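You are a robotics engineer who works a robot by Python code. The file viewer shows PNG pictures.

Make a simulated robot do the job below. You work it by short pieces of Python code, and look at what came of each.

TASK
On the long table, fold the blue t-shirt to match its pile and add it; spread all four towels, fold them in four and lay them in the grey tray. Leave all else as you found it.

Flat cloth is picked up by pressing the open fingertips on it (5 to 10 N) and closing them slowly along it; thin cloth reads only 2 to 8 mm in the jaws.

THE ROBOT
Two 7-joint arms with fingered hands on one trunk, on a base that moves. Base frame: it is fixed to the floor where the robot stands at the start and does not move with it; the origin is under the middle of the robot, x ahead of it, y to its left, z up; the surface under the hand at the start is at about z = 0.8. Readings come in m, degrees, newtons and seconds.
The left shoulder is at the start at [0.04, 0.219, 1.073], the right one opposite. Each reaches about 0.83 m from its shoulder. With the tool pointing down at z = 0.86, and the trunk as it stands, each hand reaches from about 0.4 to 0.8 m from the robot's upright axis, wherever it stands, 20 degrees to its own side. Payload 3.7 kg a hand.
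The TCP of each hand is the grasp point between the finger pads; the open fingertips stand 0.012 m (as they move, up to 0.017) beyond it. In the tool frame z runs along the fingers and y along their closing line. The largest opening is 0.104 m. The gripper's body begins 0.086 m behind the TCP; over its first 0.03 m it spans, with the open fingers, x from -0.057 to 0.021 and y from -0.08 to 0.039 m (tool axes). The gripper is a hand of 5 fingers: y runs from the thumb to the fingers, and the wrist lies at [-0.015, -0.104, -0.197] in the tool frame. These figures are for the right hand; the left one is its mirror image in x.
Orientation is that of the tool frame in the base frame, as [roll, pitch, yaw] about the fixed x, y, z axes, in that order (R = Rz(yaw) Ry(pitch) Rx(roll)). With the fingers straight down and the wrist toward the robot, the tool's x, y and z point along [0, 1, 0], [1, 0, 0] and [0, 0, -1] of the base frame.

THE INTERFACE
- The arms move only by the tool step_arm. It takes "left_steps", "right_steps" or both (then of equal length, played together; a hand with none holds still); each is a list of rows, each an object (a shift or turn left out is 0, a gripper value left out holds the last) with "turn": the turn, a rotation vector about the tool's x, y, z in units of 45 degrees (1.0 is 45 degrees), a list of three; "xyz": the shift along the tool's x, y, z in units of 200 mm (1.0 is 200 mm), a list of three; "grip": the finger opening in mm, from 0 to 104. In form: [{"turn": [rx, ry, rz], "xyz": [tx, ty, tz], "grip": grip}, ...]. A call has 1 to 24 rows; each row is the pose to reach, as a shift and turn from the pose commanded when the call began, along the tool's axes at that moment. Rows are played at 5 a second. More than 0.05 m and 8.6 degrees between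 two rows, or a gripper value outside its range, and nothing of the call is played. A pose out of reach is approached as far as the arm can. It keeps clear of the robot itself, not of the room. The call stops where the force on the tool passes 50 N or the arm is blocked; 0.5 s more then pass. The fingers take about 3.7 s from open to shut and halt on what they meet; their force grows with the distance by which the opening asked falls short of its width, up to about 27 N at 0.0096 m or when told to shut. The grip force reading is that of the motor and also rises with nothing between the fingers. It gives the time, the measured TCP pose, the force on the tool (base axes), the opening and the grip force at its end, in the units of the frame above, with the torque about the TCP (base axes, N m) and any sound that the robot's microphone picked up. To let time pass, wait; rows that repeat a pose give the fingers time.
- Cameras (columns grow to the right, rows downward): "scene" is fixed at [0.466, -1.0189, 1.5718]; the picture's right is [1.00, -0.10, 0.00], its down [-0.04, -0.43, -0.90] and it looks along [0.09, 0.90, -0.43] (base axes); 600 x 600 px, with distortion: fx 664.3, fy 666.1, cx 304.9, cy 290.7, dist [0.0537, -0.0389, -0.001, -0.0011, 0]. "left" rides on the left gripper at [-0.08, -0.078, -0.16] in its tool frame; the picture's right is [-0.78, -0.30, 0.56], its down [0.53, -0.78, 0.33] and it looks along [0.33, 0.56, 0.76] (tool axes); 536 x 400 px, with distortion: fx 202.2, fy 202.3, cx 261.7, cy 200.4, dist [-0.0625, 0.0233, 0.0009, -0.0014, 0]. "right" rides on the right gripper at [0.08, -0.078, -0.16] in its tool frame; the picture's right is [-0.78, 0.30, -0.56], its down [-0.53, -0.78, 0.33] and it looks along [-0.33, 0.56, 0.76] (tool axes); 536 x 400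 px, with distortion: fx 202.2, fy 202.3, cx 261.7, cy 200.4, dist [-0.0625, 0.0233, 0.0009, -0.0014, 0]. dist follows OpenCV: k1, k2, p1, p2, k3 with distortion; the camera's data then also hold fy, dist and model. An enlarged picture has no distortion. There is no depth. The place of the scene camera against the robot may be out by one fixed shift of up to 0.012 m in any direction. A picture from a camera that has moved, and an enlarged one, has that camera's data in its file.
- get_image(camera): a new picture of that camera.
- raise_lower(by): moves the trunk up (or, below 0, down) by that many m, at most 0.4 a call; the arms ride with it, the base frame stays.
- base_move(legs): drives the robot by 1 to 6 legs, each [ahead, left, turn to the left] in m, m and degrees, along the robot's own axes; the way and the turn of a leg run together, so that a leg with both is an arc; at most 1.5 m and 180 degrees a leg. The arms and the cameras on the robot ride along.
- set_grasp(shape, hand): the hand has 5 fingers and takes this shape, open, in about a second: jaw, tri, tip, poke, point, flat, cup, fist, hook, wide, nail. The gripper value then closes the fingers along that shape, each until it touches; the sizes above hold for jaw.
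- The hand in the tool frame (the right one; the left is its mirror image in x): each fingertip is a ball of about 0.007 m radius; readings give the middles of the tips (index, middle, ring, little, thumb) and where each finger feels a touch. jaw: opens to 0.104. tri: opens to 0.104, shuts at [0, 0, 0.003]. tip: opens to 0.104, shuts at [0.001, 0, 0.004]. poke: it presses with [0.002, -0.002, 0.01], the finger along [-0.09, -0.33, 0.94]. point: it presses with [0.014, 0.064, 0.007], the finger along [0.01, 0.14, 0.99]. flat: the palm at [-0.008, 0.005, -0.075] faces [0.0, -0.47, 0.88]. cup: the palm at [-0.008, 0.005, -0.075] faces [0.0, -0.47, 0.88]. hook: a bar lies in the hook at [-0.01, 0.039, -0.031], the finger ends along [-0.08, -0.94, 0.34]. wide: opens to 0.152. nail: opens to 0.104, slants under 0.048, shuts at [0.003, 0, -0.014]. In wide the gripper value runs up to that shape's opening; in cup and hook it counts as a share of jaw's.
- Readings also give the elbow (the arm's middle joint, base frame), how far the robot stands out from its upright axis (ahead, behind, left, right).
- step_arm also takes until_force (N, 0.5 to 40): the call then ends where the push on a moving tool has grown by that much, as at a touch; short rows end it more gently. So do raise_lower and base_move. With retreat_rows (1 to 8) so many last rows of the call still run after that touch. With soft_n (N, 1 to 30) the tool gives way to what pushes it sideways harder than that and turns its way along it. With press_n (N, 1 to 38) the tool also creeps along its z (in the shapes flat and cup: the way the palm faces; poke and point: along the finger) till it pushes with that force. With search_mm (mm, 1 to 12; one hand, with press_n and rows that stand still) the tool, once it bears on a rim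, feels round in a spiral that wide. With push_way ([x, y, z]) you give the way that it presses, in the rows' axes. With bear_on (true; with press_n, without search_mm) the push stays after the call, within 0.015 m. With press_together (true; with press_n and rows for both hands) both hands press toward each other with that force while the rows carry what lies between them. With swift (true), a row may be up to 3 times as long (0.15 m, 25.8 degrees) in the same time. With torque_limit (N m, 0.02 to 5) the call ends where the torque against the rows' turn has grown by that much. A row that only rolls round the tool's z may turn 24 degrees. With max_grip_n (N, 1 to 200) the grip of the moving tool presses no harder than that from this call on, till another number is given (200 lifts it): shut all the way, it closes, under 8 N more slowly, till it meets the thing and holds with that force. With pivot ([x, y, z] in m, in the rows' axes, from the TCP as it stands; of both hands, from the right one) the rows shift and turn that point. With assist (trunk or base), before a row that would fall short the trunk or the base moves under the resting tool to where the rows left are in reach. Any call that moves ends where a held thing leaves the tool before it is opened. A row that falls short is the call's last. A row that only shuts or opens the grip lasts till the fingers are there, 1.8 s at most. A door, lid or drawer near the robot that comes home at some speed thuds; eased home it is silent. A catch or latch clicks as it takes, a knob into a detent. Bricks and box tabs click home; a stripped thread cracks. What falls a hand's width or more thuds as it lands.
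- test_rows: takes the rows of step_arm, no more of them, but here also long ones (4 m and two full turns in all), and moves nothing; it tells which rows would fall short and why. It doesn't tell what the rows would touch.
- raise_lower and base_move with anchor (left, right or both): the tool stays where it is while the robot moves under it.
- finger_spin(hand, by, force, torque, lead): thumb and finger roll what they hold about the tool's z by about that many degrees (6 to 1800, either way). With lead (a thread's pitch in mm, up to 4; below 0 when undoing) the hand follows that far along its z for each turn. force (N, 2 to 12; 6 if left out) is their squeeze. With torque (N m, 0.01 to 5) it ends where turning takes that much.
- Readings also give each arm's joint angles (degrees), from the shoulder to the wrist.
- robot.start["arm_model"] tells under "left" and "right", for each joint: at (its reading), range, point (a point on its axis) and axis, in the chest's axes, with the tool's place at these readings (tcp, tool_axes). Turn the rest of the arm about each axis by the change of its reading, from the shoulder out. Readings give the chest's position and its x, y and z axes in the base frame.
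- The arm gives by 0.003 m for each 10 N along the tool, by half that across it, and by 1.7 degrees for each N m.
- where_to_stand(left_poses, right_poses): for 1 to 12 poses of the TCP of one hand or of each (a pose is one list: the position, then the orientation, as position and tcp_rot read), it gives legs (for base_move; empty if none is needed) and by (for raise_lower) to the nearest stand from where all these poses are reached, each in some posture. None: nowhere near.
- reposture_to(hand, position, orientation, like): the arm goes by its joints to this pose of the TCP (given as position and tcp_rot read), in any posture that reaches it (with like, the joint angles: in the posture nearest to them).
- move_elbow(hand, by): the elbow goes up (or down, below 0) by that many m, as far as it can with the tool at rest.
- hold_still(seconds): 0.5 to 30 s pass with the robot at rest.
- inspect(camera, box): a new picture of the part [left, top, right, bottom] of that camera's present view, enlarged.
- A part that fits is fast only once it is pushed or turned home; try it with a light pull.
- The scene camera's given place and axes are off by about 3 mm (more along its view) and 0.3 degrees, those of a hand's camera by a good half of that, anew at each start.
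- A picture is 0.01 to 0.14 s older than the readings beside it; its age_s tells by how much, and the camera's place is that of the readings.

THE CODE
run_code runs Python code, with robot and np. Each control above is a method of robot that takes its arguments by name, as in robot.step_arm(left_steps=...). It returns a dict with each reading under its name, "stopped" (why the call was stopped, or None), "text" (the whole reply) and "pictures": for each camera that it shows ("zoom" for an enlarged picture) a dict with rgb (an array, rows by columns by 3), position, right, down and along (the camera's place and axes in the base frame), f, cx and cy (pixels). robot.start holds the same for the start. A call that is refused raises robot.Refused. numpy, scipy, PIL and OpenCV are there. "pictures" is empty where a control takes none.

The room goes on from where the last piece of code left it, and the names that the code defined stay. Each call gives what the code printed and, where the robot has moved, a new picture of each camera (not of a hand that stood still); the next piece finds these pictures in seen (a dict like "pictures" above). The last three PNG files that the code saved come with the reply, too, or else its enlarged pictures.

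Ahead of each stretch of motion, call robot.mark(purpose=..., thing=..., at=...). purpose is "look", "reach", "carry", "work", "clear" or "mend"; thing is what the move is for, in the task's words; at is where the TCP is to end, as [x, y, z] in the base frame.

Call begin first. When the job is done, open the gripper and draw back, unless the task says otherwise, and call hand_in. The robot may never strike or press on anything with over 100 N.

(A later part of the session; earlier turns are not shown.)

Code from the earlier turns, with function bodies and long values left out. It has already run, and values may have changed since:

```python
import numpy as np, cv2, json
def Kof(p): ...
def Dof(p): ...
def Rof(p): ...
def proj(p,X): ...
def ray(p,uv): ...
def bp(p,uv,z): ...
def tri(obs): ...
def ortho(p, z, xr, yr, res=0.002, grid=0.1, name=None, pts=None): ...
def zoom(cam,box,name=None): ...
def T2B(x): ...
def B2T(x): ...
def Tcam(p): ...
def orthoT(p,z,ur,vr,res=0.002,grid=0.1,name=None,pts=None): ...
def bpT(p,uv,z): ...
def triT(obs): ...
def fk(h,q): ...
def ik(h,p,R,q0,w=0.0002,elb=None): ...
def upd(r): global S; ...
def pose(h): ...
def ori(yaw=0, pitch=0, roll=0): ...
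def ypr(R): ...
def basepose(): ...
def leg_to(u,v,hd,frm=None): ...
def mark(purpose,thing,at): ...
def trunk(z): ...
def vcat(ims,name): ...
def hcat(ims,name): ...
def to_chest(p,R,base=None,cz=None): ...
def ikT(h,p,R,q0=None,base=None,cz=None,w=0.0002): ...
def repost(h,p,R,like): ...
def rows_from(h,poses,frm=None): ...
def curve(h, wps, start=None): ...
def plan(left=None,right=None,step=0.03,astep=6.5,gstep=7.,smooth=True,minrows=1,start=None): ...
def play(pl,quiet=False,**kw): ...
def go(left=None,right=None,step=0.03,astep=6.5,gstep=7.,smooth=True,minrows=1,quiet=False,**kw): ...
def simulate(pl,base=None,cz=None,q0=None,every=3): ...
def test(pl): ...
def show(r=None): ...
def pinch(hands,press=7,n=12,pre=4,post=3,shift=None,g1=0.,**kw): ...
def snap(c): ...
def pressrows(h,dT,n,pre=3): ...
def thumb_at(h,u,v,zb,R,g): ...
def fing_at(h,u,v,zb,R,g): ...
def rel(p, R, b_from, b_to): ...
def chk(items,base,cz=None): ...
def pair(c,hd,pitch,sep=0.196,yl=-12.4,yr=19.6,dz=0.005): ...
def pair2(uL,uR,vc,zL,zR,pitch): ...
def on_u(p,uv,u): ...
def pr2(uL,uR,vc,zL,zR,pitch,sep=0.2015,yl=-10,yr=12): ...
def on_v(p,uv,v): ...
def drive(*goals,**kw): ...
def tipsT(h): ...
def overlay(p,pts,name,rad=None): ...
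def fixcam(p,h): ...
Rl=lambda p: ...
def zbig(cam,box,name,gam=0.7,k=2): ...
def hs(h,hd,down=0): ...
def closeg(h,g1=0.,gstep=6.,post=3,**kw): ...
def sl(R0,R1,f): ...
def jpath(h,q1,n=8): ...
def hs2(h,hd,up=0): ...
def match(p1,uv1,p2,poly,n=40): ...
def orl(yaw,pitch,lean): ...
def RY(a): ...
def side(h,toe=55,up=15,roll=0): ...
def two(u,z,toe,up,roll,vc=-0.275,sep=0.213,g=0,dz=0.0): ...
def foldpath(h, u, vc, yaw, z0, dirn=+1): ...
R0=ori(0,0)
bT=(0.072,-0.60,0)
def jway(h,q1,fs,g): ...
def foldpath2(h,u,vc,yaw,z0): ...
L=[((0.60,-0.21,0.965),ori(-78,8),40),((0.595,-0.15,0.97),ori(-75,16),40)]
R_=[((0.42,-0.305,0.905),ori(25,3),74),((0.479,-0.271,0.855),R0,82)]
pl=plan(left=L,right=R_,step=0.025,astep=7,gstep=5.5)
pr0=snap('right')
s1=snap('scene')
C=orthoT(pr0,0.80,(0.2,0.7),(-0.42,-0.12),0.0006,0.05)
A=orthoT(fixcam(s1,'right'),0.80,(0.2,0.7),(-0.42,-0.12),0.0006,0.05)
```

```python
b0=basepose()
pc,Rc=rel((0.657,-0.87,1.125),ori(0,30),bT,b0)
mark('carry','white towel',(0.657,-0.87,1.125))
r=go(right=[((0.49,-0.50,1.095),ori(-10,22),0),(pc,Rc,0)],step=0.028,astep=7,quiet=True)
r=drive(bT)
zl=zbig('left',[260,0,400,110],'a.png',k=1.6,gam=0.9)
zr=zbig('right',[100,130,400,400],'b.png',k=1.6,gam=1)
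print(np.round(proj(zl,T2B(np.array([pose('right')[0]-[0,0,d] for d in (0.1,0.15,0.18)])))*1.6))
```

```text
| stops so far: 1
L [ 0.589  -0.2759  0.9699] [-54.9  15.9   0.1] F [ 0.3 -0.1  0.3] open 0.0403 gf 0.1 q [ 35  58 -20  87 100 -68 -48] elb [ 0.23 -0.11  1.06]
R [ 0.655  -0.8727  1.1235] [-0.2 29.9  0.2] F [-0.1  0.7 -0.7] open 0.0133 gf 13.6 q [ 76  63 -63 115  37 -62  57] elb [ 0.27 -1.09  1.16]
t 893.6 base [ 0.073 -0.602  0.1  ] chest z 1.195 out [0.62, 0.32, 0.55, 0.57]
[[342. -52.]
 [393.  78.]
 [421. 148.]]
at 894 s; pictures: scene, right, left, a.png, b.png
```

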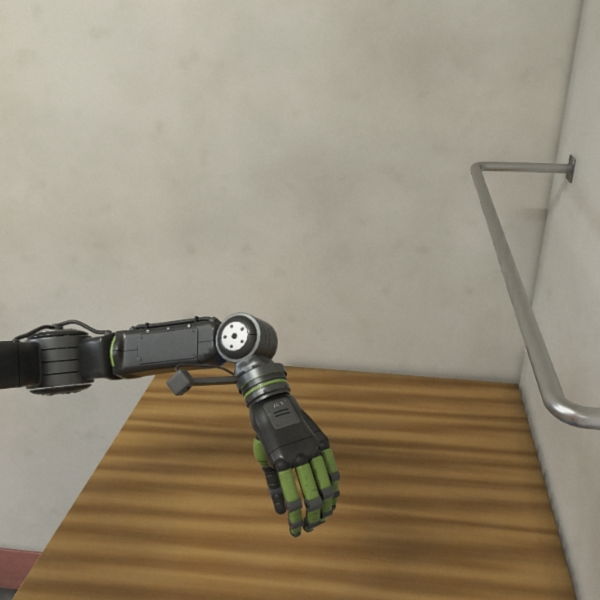

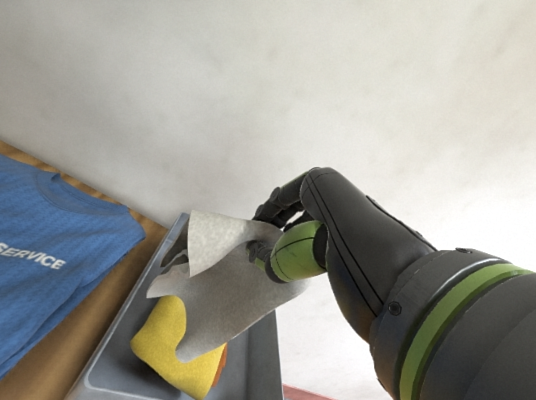

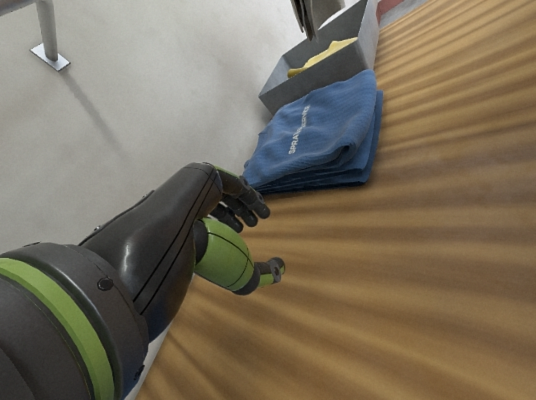

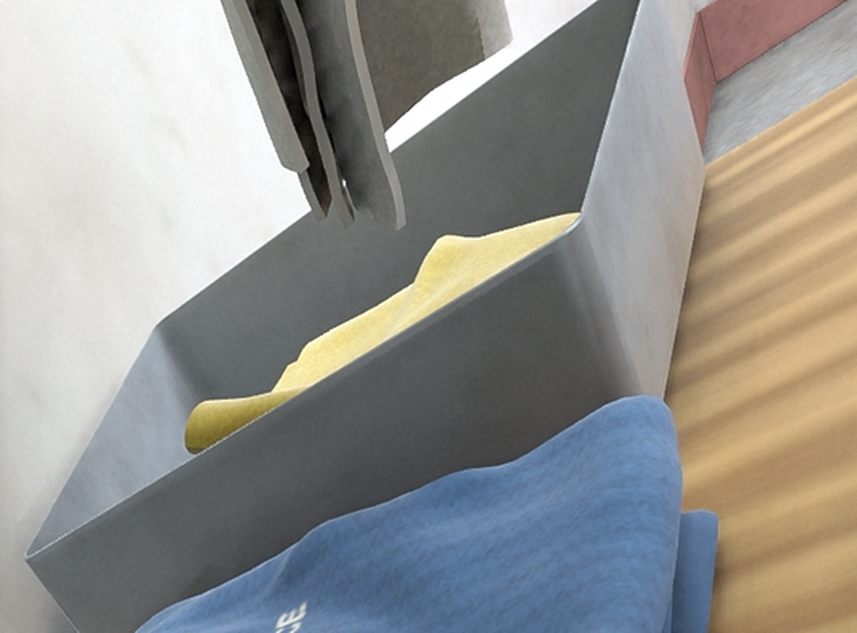

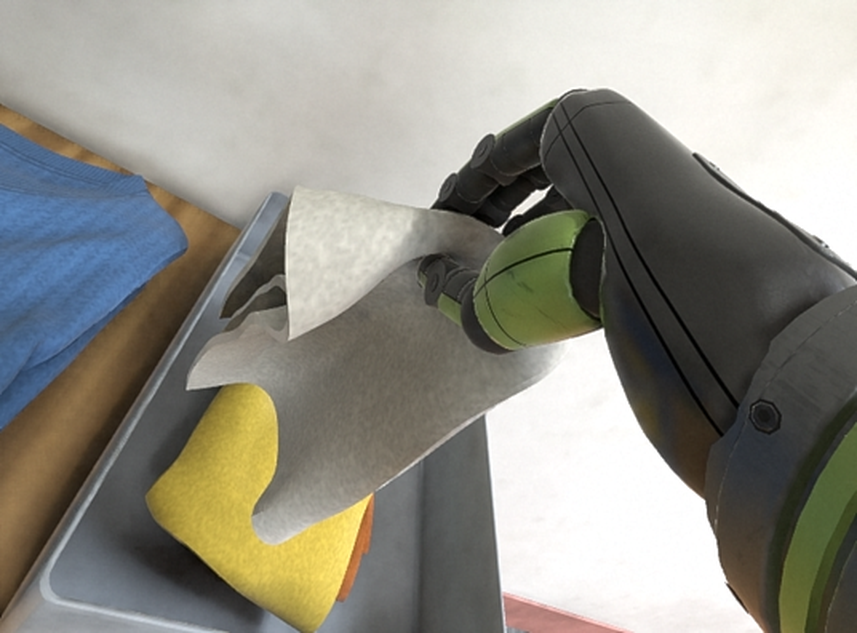

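```python
zl=zbig('left',[260,0,400,110],'a.png',k=1.6,gam=0.9)
zr=zbig('right',[100,130,400,400],'b.png',k=1.6,gam=1)
print(pose('right')[0])
```

```text
[ 0.655  -0.8727  1.1235]
at 896 s; pictures: a.png, b.png
```

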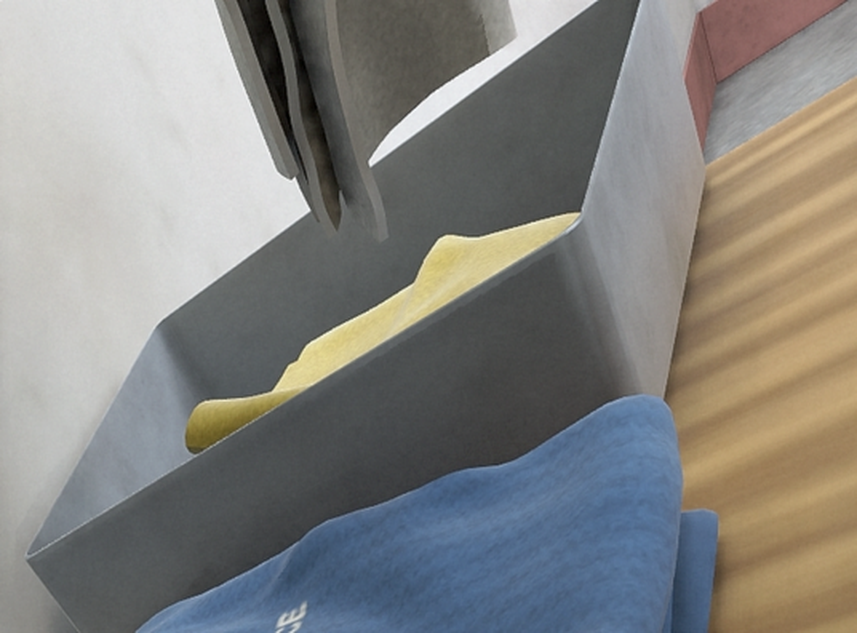

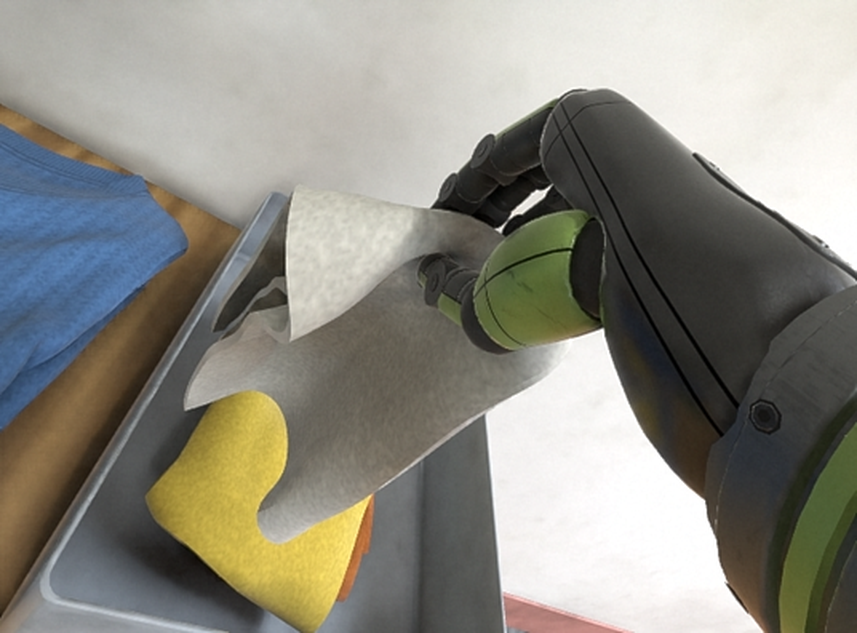

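```python
P0=pose('right')[0]
for nm,a,b in [('near left',(383,240),(185,409)),('far left',(290,178),(215,331)),('near right',(510,42),(270,540))]:
    X,e=triT([(zl,np.array(a)/1.6),(zr,np.array(b)/1.6)]);print(nm,np.round(X-P0,3),e)
print('yellow near right',triT([(zl,np.array([575,213])/1.6),(zr,np.array([315,628])/1.6)]))
```

```text
near left [ 0.015  0.037 -0.194] [0.0026, 0.0026]
far left [ 0.035  0.048 -0.148] [0.0031, 0.0031]
near right [-0.041 -0.026 -0.174] [0.0023, 0.0023]
yellow near right (array([ 0.6233, -0.9847,  0.8437]), [0.0098, 0.0098])
at 896 s; pictures: none, as the robot has not moved
```

```python
mark('carry','white towel',(0.693,-0.938,0.915))
arc1=[(0.80,-0.935,1.115,38,4),(0.852,-0.946,1.075,42,7),(0.858,-0.946,1.022,42,8),(0.825,-0.946,1.017,41,8),(0.785,-0.945,1.01,38,8)]
pl=plan(right=[((a,v_,b),ori(0,c,rl),0) for a,v_,b,c,rl in arc1],step=0.016);simulate(pl,every=5)
r=play(pl)
zl=zbig('left',[250,0,390,105],'a.png',k=1.6,gam=0.9)
zr=zbig('right',[100,130,400,400],'b.png',k=1.6,gam=1)
```

```text
r 0 [ 0.666 -0.878  1.123] [ 75  63 -63 113  37 -60  56] elb [ 0.27 -1.09  1.16] 
r 5 [ 0.729 -0.909  1.122] [ 75  59 -64  97  38 -47  50] elb [ 0.29 -1.08  1.16] 
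r 10 [ 0.817 -0.939  1.109] [ 77  49 -67  71  44 -27  38] elb [ 0.33 -1.05  1.15] 
r 15 [ 0.858 -0.946  1.023] [ 76  41 -82  49  52  -4  37] elb [ 0.36 -1.01  1.14] 
r 20 [ 0.795 -0.945  1.012] [ 64  52 -65  72  34 -16  48] elb [ 0.31 -1.06  1.11] 
r 21 [ 0.785 -0.945  1.01 ] [ 63  53 -64  75  33 -18  49] elb [ 0.3  -1.06  1.11] 
  | stops so far: 1
L [ 0.5889 -0.2757  0.9699] [-54.9  15.9   0.1] F [ 0.2  0.5 -0.4] open 0.0403 gf 0.1 q [ 35  58 -20  88 100 -68 -48] elb [ 0.23 -0.11  1.06]
R [ 0.7855 -0.9442  1.01  ] [ 0.2 38.   7.8] F [ 0.7  0.8 -0.5] open 0.0133 gf 13.0 q [ 56  50 -52  75  40 -21  35] elb [ 0.3  -1.05  1.08]
t 901.4 base [ 0.073 -0.602  0.1  ] chest z 1.1939 out [0.75, 0.32, 0.55, 0.53]
at 902 s; pictures: scene, right, a.png, b.png
```

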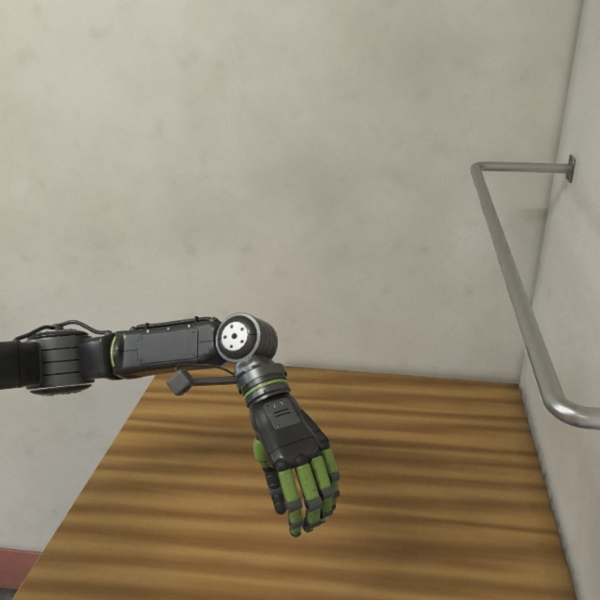

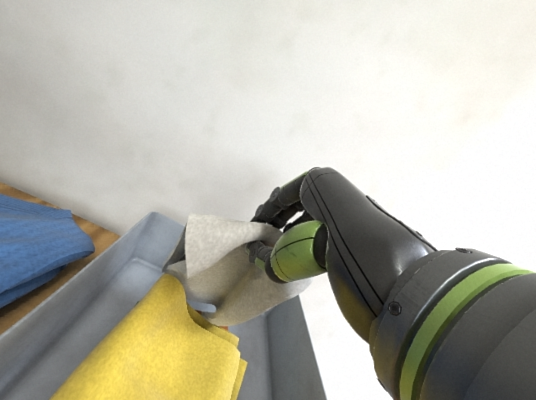

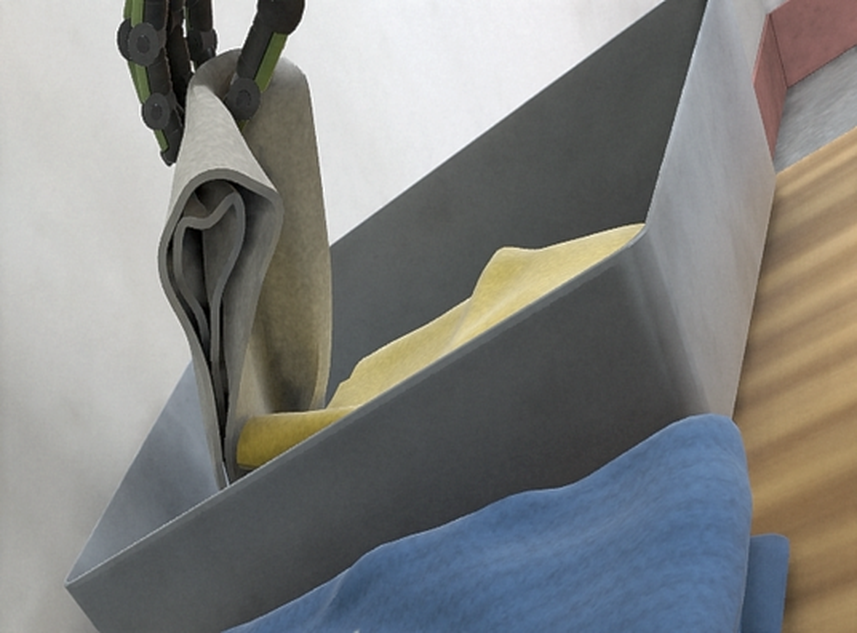

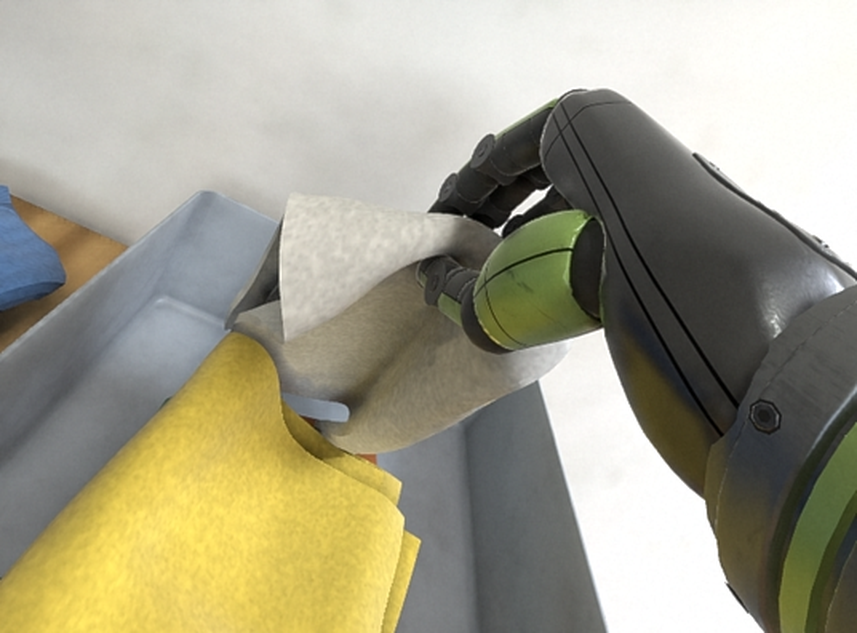

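```python
show()
zr=zbig('right',[160,250,290,350],'b.png',k=1.6,gam=1)
zl=zbig('left',[270,45,330,90],'a.png',k=1.6,gam=0.8)
C=orthoT(snap('right'),0.845,(0.65,0.95),(-1.08,-0.82),0.0004,0.02,name='c.png')
```

```text
L [ 0.5889 -0.2757  0.9699] [-54.9  15.9   0.1] F [ 0.2  0.5 -0.4] open 0.0403 gf 0.1 q [ 35  58 -20  88 100 -68 -48] elb [ 0.23 -0.11  1.06]
R [ 0.7855 -0.9442  1.01  ] [ 0.2 38.   7.8] F [ 0.7  0.8 -0.5] open 0.0133 gf 13.0 q [ 56  50 -52  75  40 -21  35] elb [ 0.3  -1.05  1.08]
t 901.4 base [ 0.073 -0.602  0.1  ] chest z 1.1939 out [0.75, 0.32, 0.55, 0.53]
at 902 s; pictures: b.png, a.png, c.png
```

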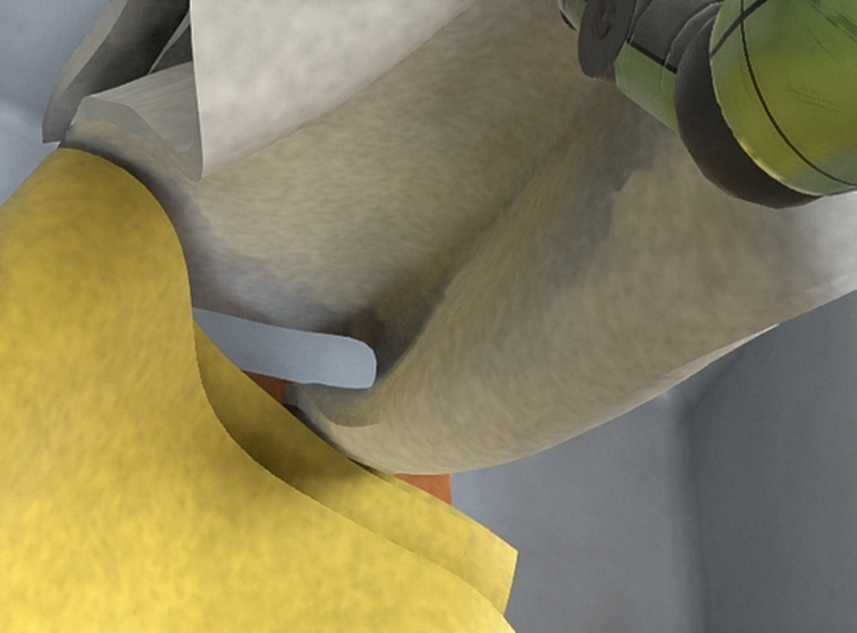

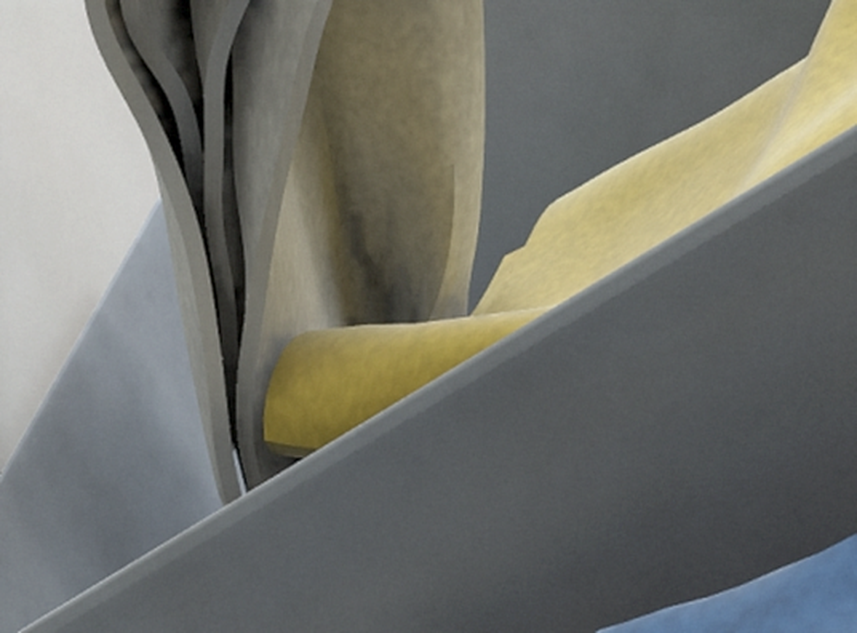

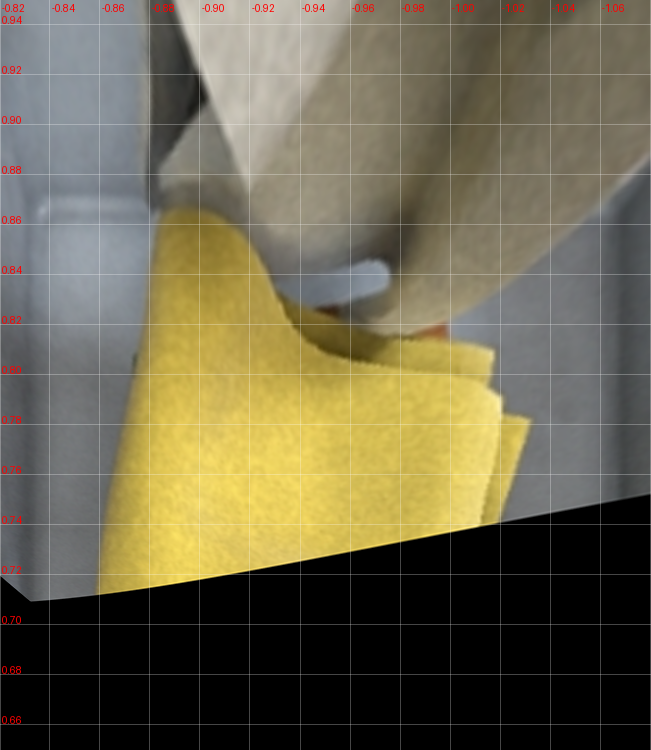

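```python
mark('mend','white towel',(0.85,-0.955,1.045))
pl=plan(right=[((0.825,-0.95,1.04),ori(15,39,6),0),((0.85,-0.957,1.045),ori(38,38,4),0)],step=0.012,astep=4.5);simulate(pl,every=3)
r=play(pl)
zl=zbig('left',[250,0,390,105],'a.png',k=1.6,gam=0.9)
zr=zbig('right',[100,130,400,400],'b.png',k=1.6,gam=1)
C=orthoT(snap('right'),0.87,(0.65,0.95),(-1.08,-0.82),0.0004,0.02,name='c.png')
```

```text
r 0 [ 0.792 -0.945  1.016] [ 60  51 -57  72  48 -18  29] elb [ 0.31 -1.05  1.1 ] 
r 3 [ 0.819 -0.949  1.037] [ 62  43 -44  56  92 -26 -29] elb [ 0.34 -1.02  1.09] 
r 6 [ 0.841 -0.954  1.044] [ 81  27 -43   8 121 -52 -80] elb [ 0.4  -0.95  1.16] ERR 0.004 1.2
r 9 [ 0.85  -0.957  1.045] [ 81  27 -44   8 122 -56 -84] elb [ 0.4  -0.95  1.16] ERR 0.025 7.0
  | right hand out of reach, approached as far as the arm can: row 7 (row 7: the arm is stretched; short by 0.004 m and 2.0 degrees)
  | stops so far: 1
L [ 0.5886 -0.2755  0.97  ] [-54.9  15.9   0.2] F [0.6 0.2 0. ] open 0.0403 gf 0.1 q [ 34  58 -20  88 100 -68 -48] elb [ 0.22 -0.11  1.06]
R [ 0.8395 -0.9529  1.0429] [24.9 38.9  5.1] F [0.6 0.6 0. ] open 0.0133 gf 12.4 q [ 80  26 -41   7 120 -51 -79] elb [ 0.4  -0.95  1.16]
t 903.6 base [ 0.073 -0.602  0.1  ] chest z 1.195 out [0.81, 0.32, 0.55, 0.52]
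at 904 s; pictures: scene, right, a.png, b.png, c.png
```

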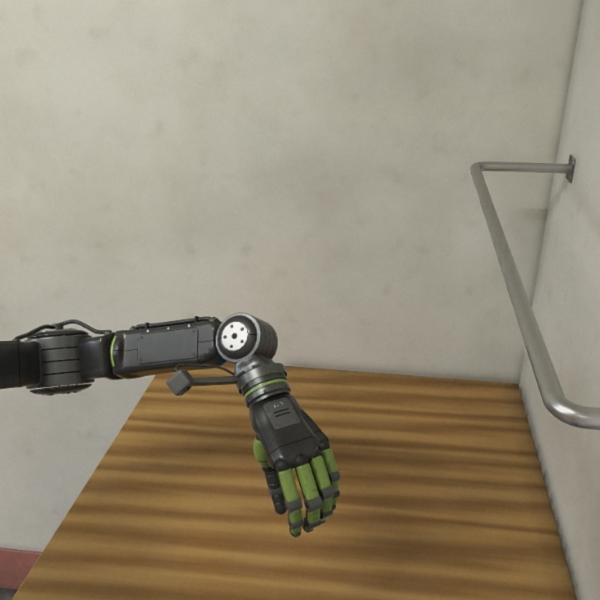

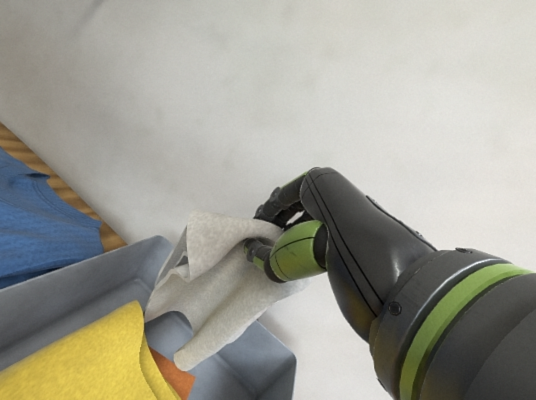

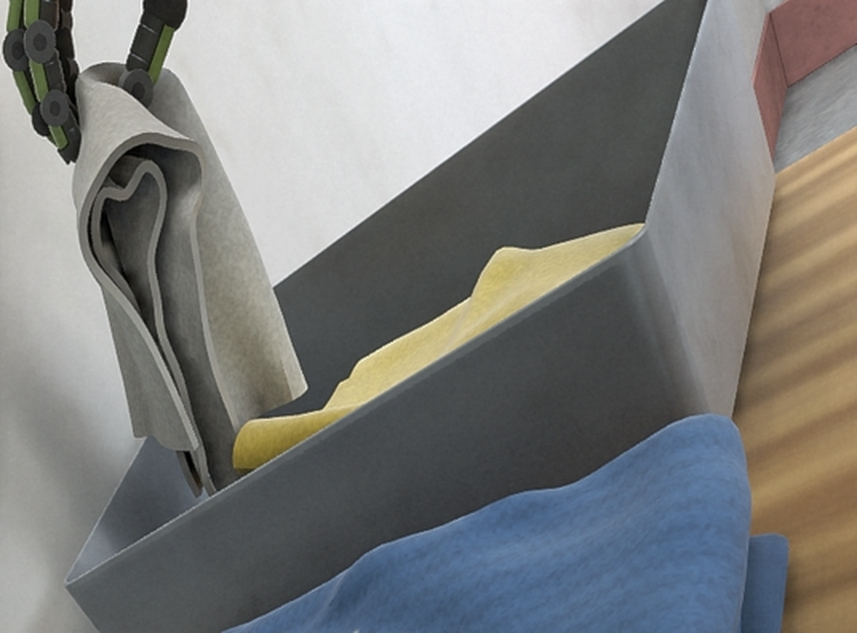

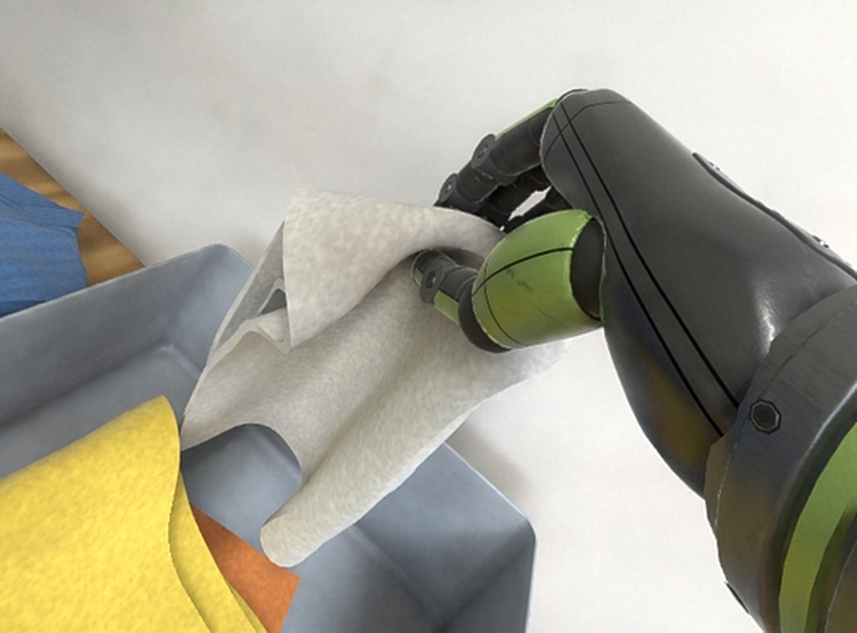

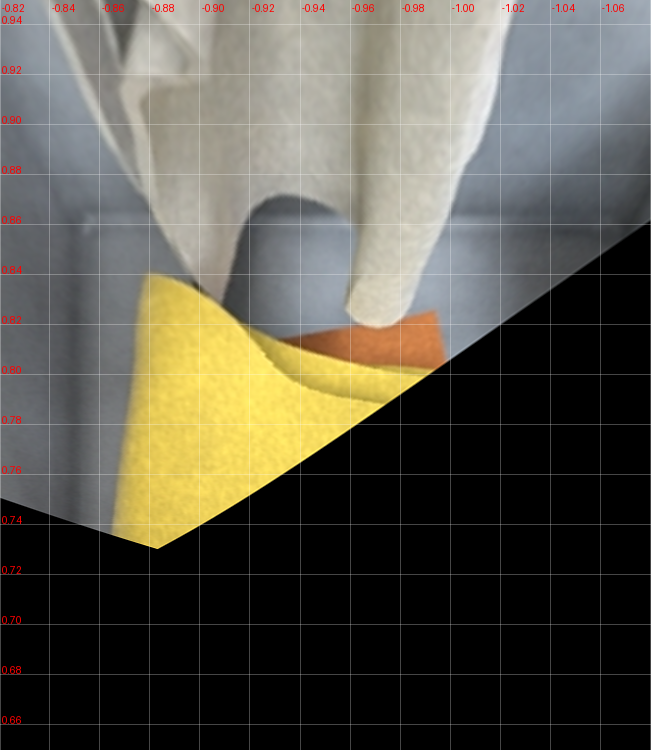

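```python
for nm,a,b in [('flap',(303,388),(278,560)),('near left',(212,492),(183,450))]:
    print(nm,triT([(zl,np.array(a)/1.6),(zr,np.array(b)/1.6)]))
Wm=[((0.824,-0.968,1.032),ori(18,41,7),0),((0.818,-0.97,1.006),ori(17,42,8),0),((0.812,-0.95,1.003),ori(17,42,8),0),((0.806,-0.928,1.003),ori(15,42,8),0)]
pl=plan(right=Wm,step=0.009,astep=4);simulate(pl,every=2);test(pl)
```

```text
flap (array([ 0.8252, -0.981 ,  0.8686]), [0.0, 0.0])
near left (array([ 0.8512, -0.9017,  0.8634]), [0.0163, 0.0163])
r 0 [ 0.835 -0.958  1.041] [ 82  25 -38   2 119 -52 -82] elb [ 0.41 -0.94  1.17] ERR 0.003 0.8
r 2 [ 0.825 -0.967  1.034] [ 80  26 -29   2 113 -52 -83] elb [ 0.4  -0.95  1.16] ERR 0.010 2.8
r 4 [ 0.82  -0.97   1.013] [ 77  26 -19   2 107 -52 -86] elb [ 0.4  -0.95  1.15] ERR 0.012 3.3
r 6 [ 0.814 -0.959  1.003] [ 76  26  -6   2  96 -53 -88] elb [ 0.4  -0.95  1.15] ERR 0.016 4.4
r 8 [ 0.809 -0.94   1.003] [ 76  24  11   2  79 -53 -87] elb [ 0.4  -0.95  1.15] ERR 0.024 6.6
r 10 [ 0.806 -0.928  1.003] [ 76  23  30   2  60 -53 -87] elb [ 0.4  -0.95  1.14] ERR 0.030 8.2
every row is in reach
right fingertips at the last pose, as now bent (base frame): [[0.573, -1.085, 1.011], [0.575, -1.102, 1.01], [0.571, -1.118, 1.006], [0.566, -1.135, 1.015], [0.555, -1.089, 0.998]]
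at 905 s; pictures: scene
```

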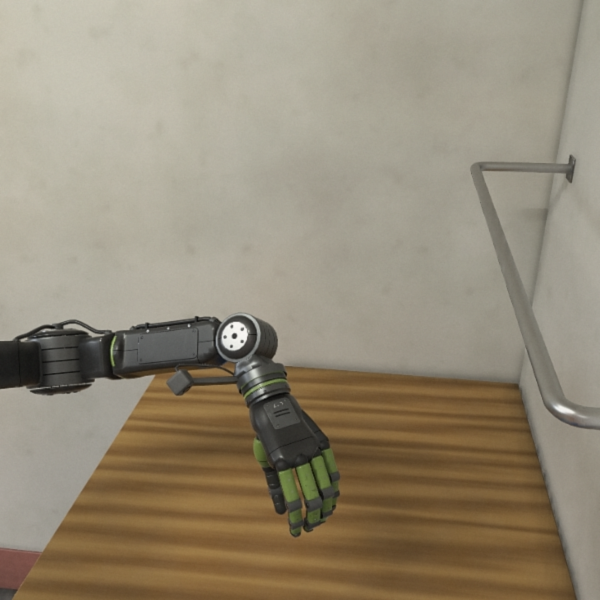

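```python
Wm=[((0.818,-0.962,1.034),ori(18,41,7),0),((0.81,-0.963,1.008),ori(17,42,8),0),((0.807,-0.946,1.004),ori(17,42,8),0),((0.802,-0.926,1.004),ori(15,42,8),0)]
pl=plan(right=Wm,step=0.008,astep=4);simulate(pl,every=3,q0={'right':[65,42,-45,50,90,-28,-30]})
r=play(pl)
zl=zbig('left',[250,0,390,105],'a.png',k=1.6,gam=0.9)
zr=zbig('right',[100,130,400,400],'b.png',k=1.6,gam=1)
C=orthoT(snap('right'),0.85,(0.65,0.95),(-1.08,-0.82),0.0004,0.02,name='c.png')
```

```text
r 0 [ 0.834 -0.955  1.042] [ 71  31 -31  26 107 -47 -67] elb [ 0.38 -0.97  1.12] 
r 3 [ 0.818 -0.962  1.034] [ 61  38 -31  45 105 -38 -55] elb [ 0.35 -1.01  1.08] 
r 6 [ 0.809 -0.962  1.007] [ 56  38 -28  46 107 -36 -58] elb [ 0.34 -1.01  1.07] 
r 9 [ 0.805 -0.936  1.004] [ 53  39 -32  55 103 -30 -49] elb [ 0.33 -1.01  1.06] 
r 11 [ 0.802 -0.926  1.004] [ 52  41 -35  59 100 -26 -42] elb [ 0.32 -1.02  1.06] 
  | stops so far: 1
L [ 0.5888 -0.2756  0.9698] [-54.9  15.9   0.1] F [0.2 0.4 0. ] open 0.0403 gf 0.1 q [ 35  58 -20  88 100 -68 -48] elb [ 0.23 -0.11  1.06]
R [ 0.8    -0.9269  1.0047] [14.7 41.8  8.3] F [ 0.4  0.4 -0.6] open 0.0133 gf 12.6 q [ 59  46 -53  60 118 -19 -48] elb [ 0.32 -1.04  1.09]
t 908.7 base [ 0.073 -0.602  0.1  ] chest z 1.1943 out [0.76, 0.32, 0.55, 0.51]
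at 909 s; pictures: scene, right, a.png, b.png, c.png
```

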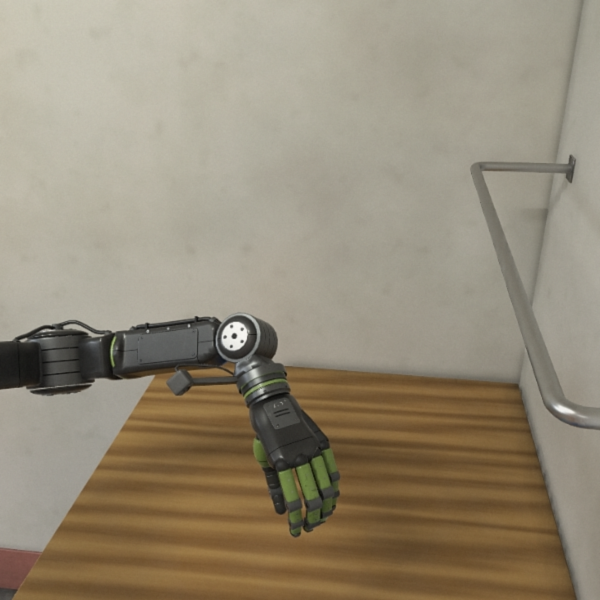

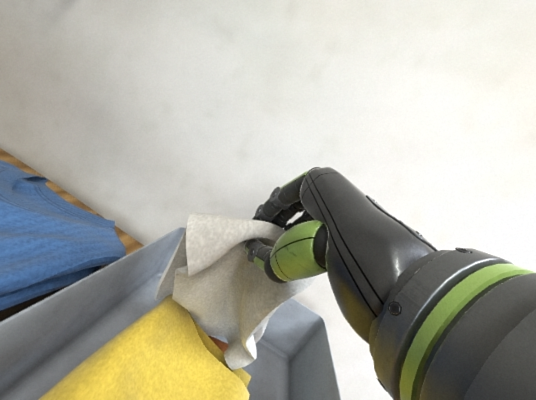

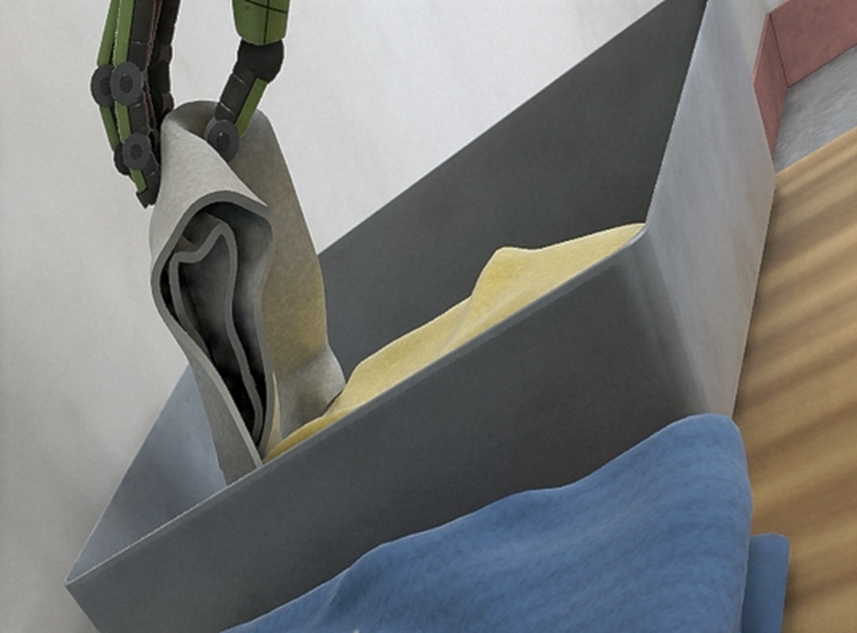

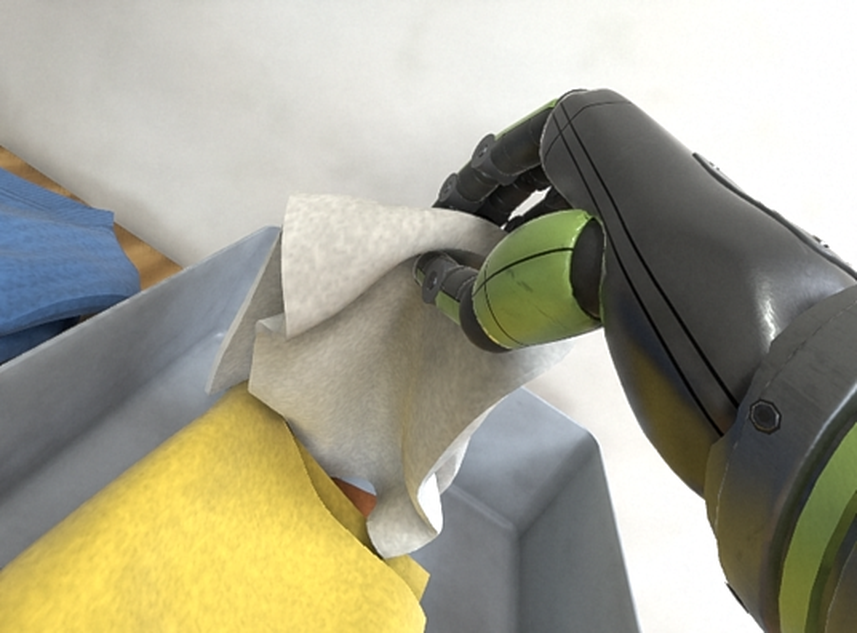

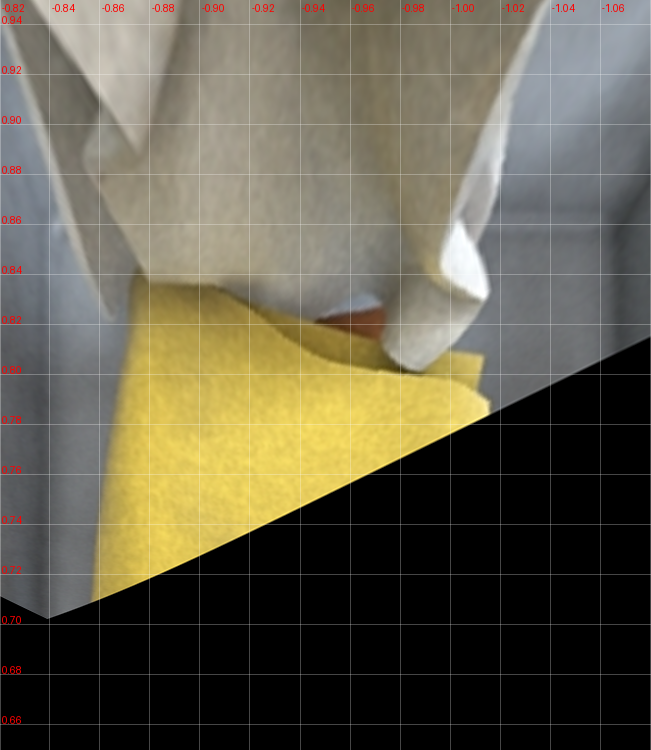

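```python
mark('carry','white towel',(0.69,-0.935,0.915))
Wm=[((0.768,-0.926,1.009),ori(9,39,8),0),((0.735,-0.928,1.003),ori(4,35,7),0)]
r=go(right=Wm,step=0.01,astep=4)
zl=zbig('left',[250,0,390,105],'a.png',k=1.6,gam=0.9)
zr=zbig('right',[100,130,400,400],'b.png',k=1.6,gam=1)
C=orthoT(snap('right'),0.855,(0.65,0.95),(-1.08,-0.82),0.0004,0.02,name='c.png')
```

```text
| stops so far: 1
L [ 0.5889 -0.2757  0.9694] [-54.8  15.9   0.1] F [ 0.3 -0.1 -0.5] open 0.0403 gf 0.1 q [ 35  58 -20  87 100 -68 -48] elb [ 0.23 -0.11  1.06]
R [ 0.7341 -0.9274  1.003 ] [ 3.9 35.1  7. ] F [ 0.3  0.6 -0.9] open 0.0129 gf 12.9 q [ 113   52 -144   88  150   20  -29] elb [ 0.3  -1.06  1.26]
t 911.0 base [ 0.073 -0.602  0.1  ] chest z 1.1942 out [0.7, 0.32, 0.55, 0.54]
at 911 s; pictures: scene, right, a.png, b.png, c.png
```

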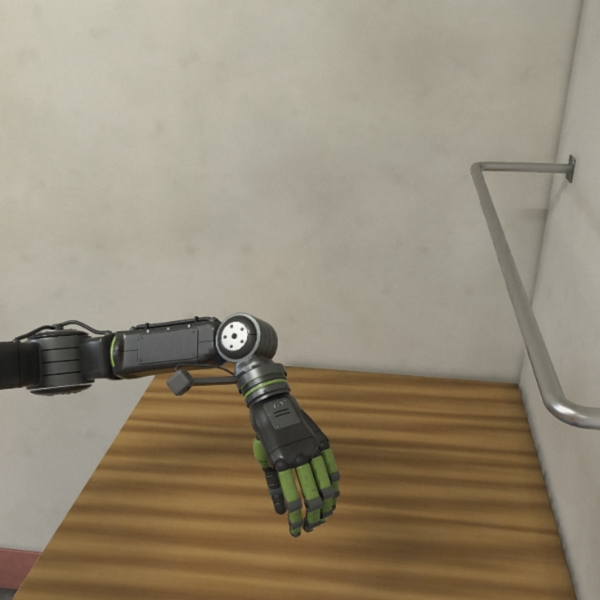

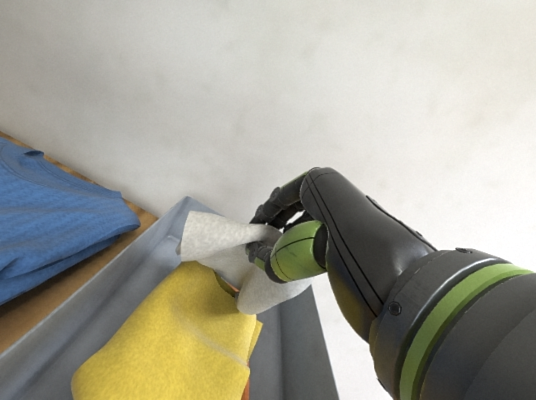

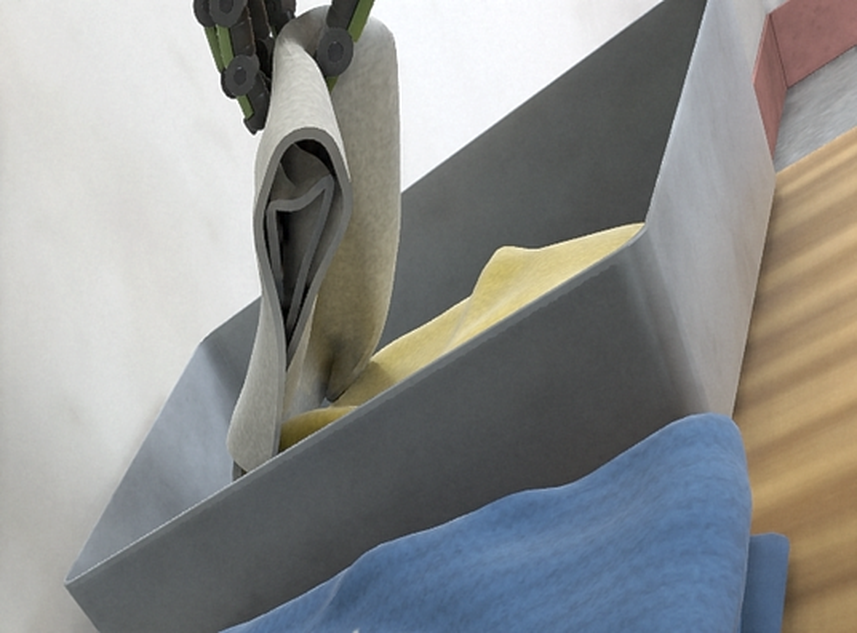

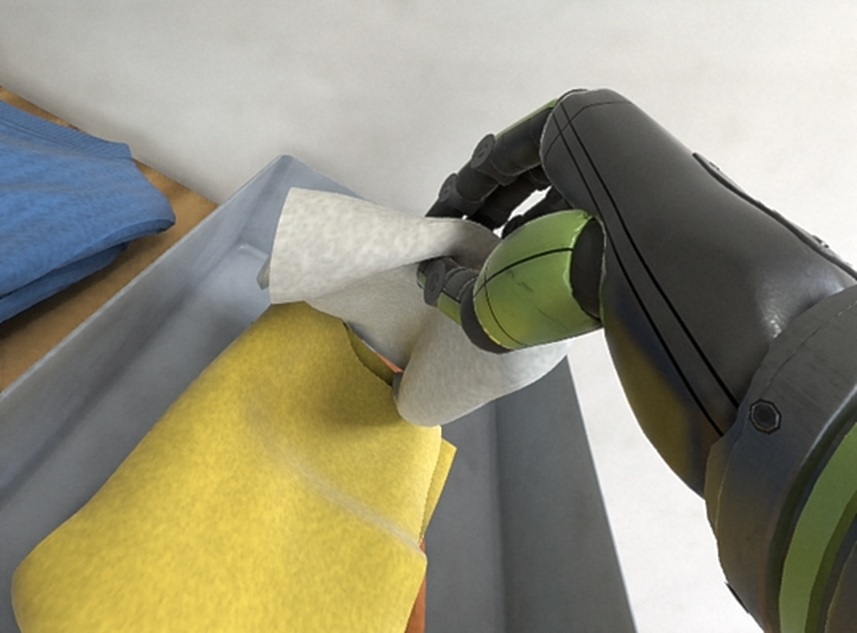

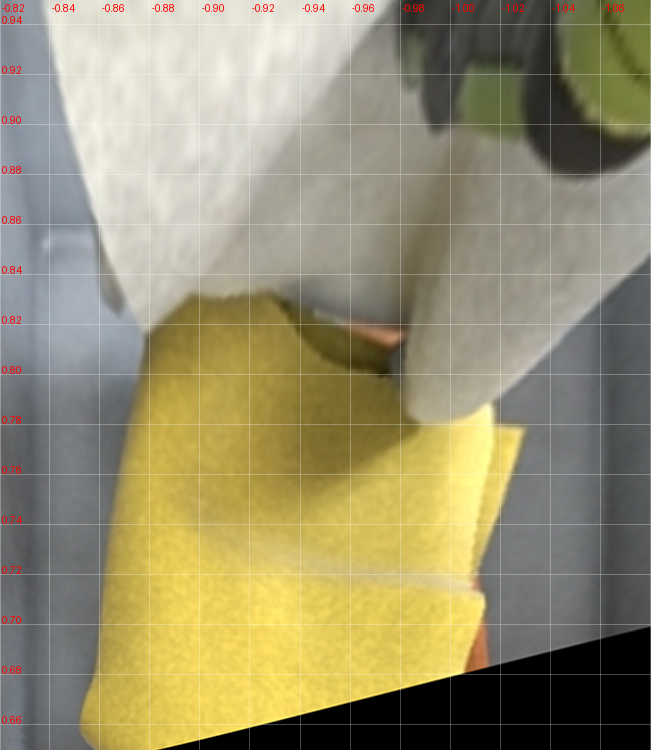

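```python
Wm=[((0.715,-0.916,0.978),ori(3,32,6),0),((0.702,-0.914,0.95),ori(2,28,5),0),((0.694,-0.924,0.928),ori(0,23,4),0),((0.69,-0.935,0.914),ori(-2,20,3),0)]
pl=plan(right=Wm,step=0.01,astep=4);simulate(pl,every=3);test(pl)
Wr=Wm+[((0.683,-0.935,0.915),ori(-2,12,3),34),((0.676,-0.935,0.922),ori(-2,4,2),54),((0.668,-0.94,0.965),ori(0,3),58),((0.64,-0.99,1.01),ori(5,10),50)]
pl2=plan(right=Wr,step=0.015,astep=5);test(pl2)
```

```text
r 0 [ 0.73  -0.924  0.999] [ 114   52 -146   90  151   22  -30] elb [ 0.31 -1.06  1.26] 
r 3 [ 0.714 -0.916  0.977] [ 114   51 -147   93  159   25  -37] elb [ 0.31 -1.06  1.26] 
r 6 [ 0.699 -0.916  0.942] [ 110   51 -147   94  164   26  -41] elb [ 0.32 -1.06  1.25] ERR 0.002 1.8
r 9 [ 0.691 -0.931  0.919] [ 108   52 -147   92  164   23  -41] elb [ 0.32 -1.06  1.24] ERR 0.006 5.0
r 10 [ 0.69  -0.935  0.914] [ 107   52 -147   91  164   23  -41] elb [ 0.32 -1.06  1.24] ERR 0.007 5.7
right hand would fall short: row 7, 8, 9, 10, 11 (row 7: joint 3, 5 at its end (1 is at the shoulder); short by 0.011 m and 3.0 degrees; another posture of the arm reaches the last pose; with assist the robot looks for a place from which the rows are in reach)
right fingertips at the last pose, as now bent (base frame): [[0.465, -1.07, 0.915], [0.46, -1.086, 0.915], [0.452, -1.101, 0.915], [0.444, -1.116, 0.926], [0.442, -1.069, 0.91]]
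right hand would fall short: row 6, 7, 8, 9, 10, 11, 12, 13, 14, 15, 16, 17, 18, 19, 20, 21, 22, 23 (row 6: joint 3, 5 at its end (1 is at the shoulder); short by 0.006 m and 2.0 degrees; another posture of the arm reaches the last pose; with assist the robot looks for a place from which the rows are in reach)
right fingertips at the last pose, as now bent (base frame): [[0.403, -1.11, 1.008], [0.4, -1.126, 1.009], [0.394, -1.142, 1.011], [0.389, -1.157, 1.024], [0.379, -1.111, 1.007]]
at 911 s; pictures: scene
```

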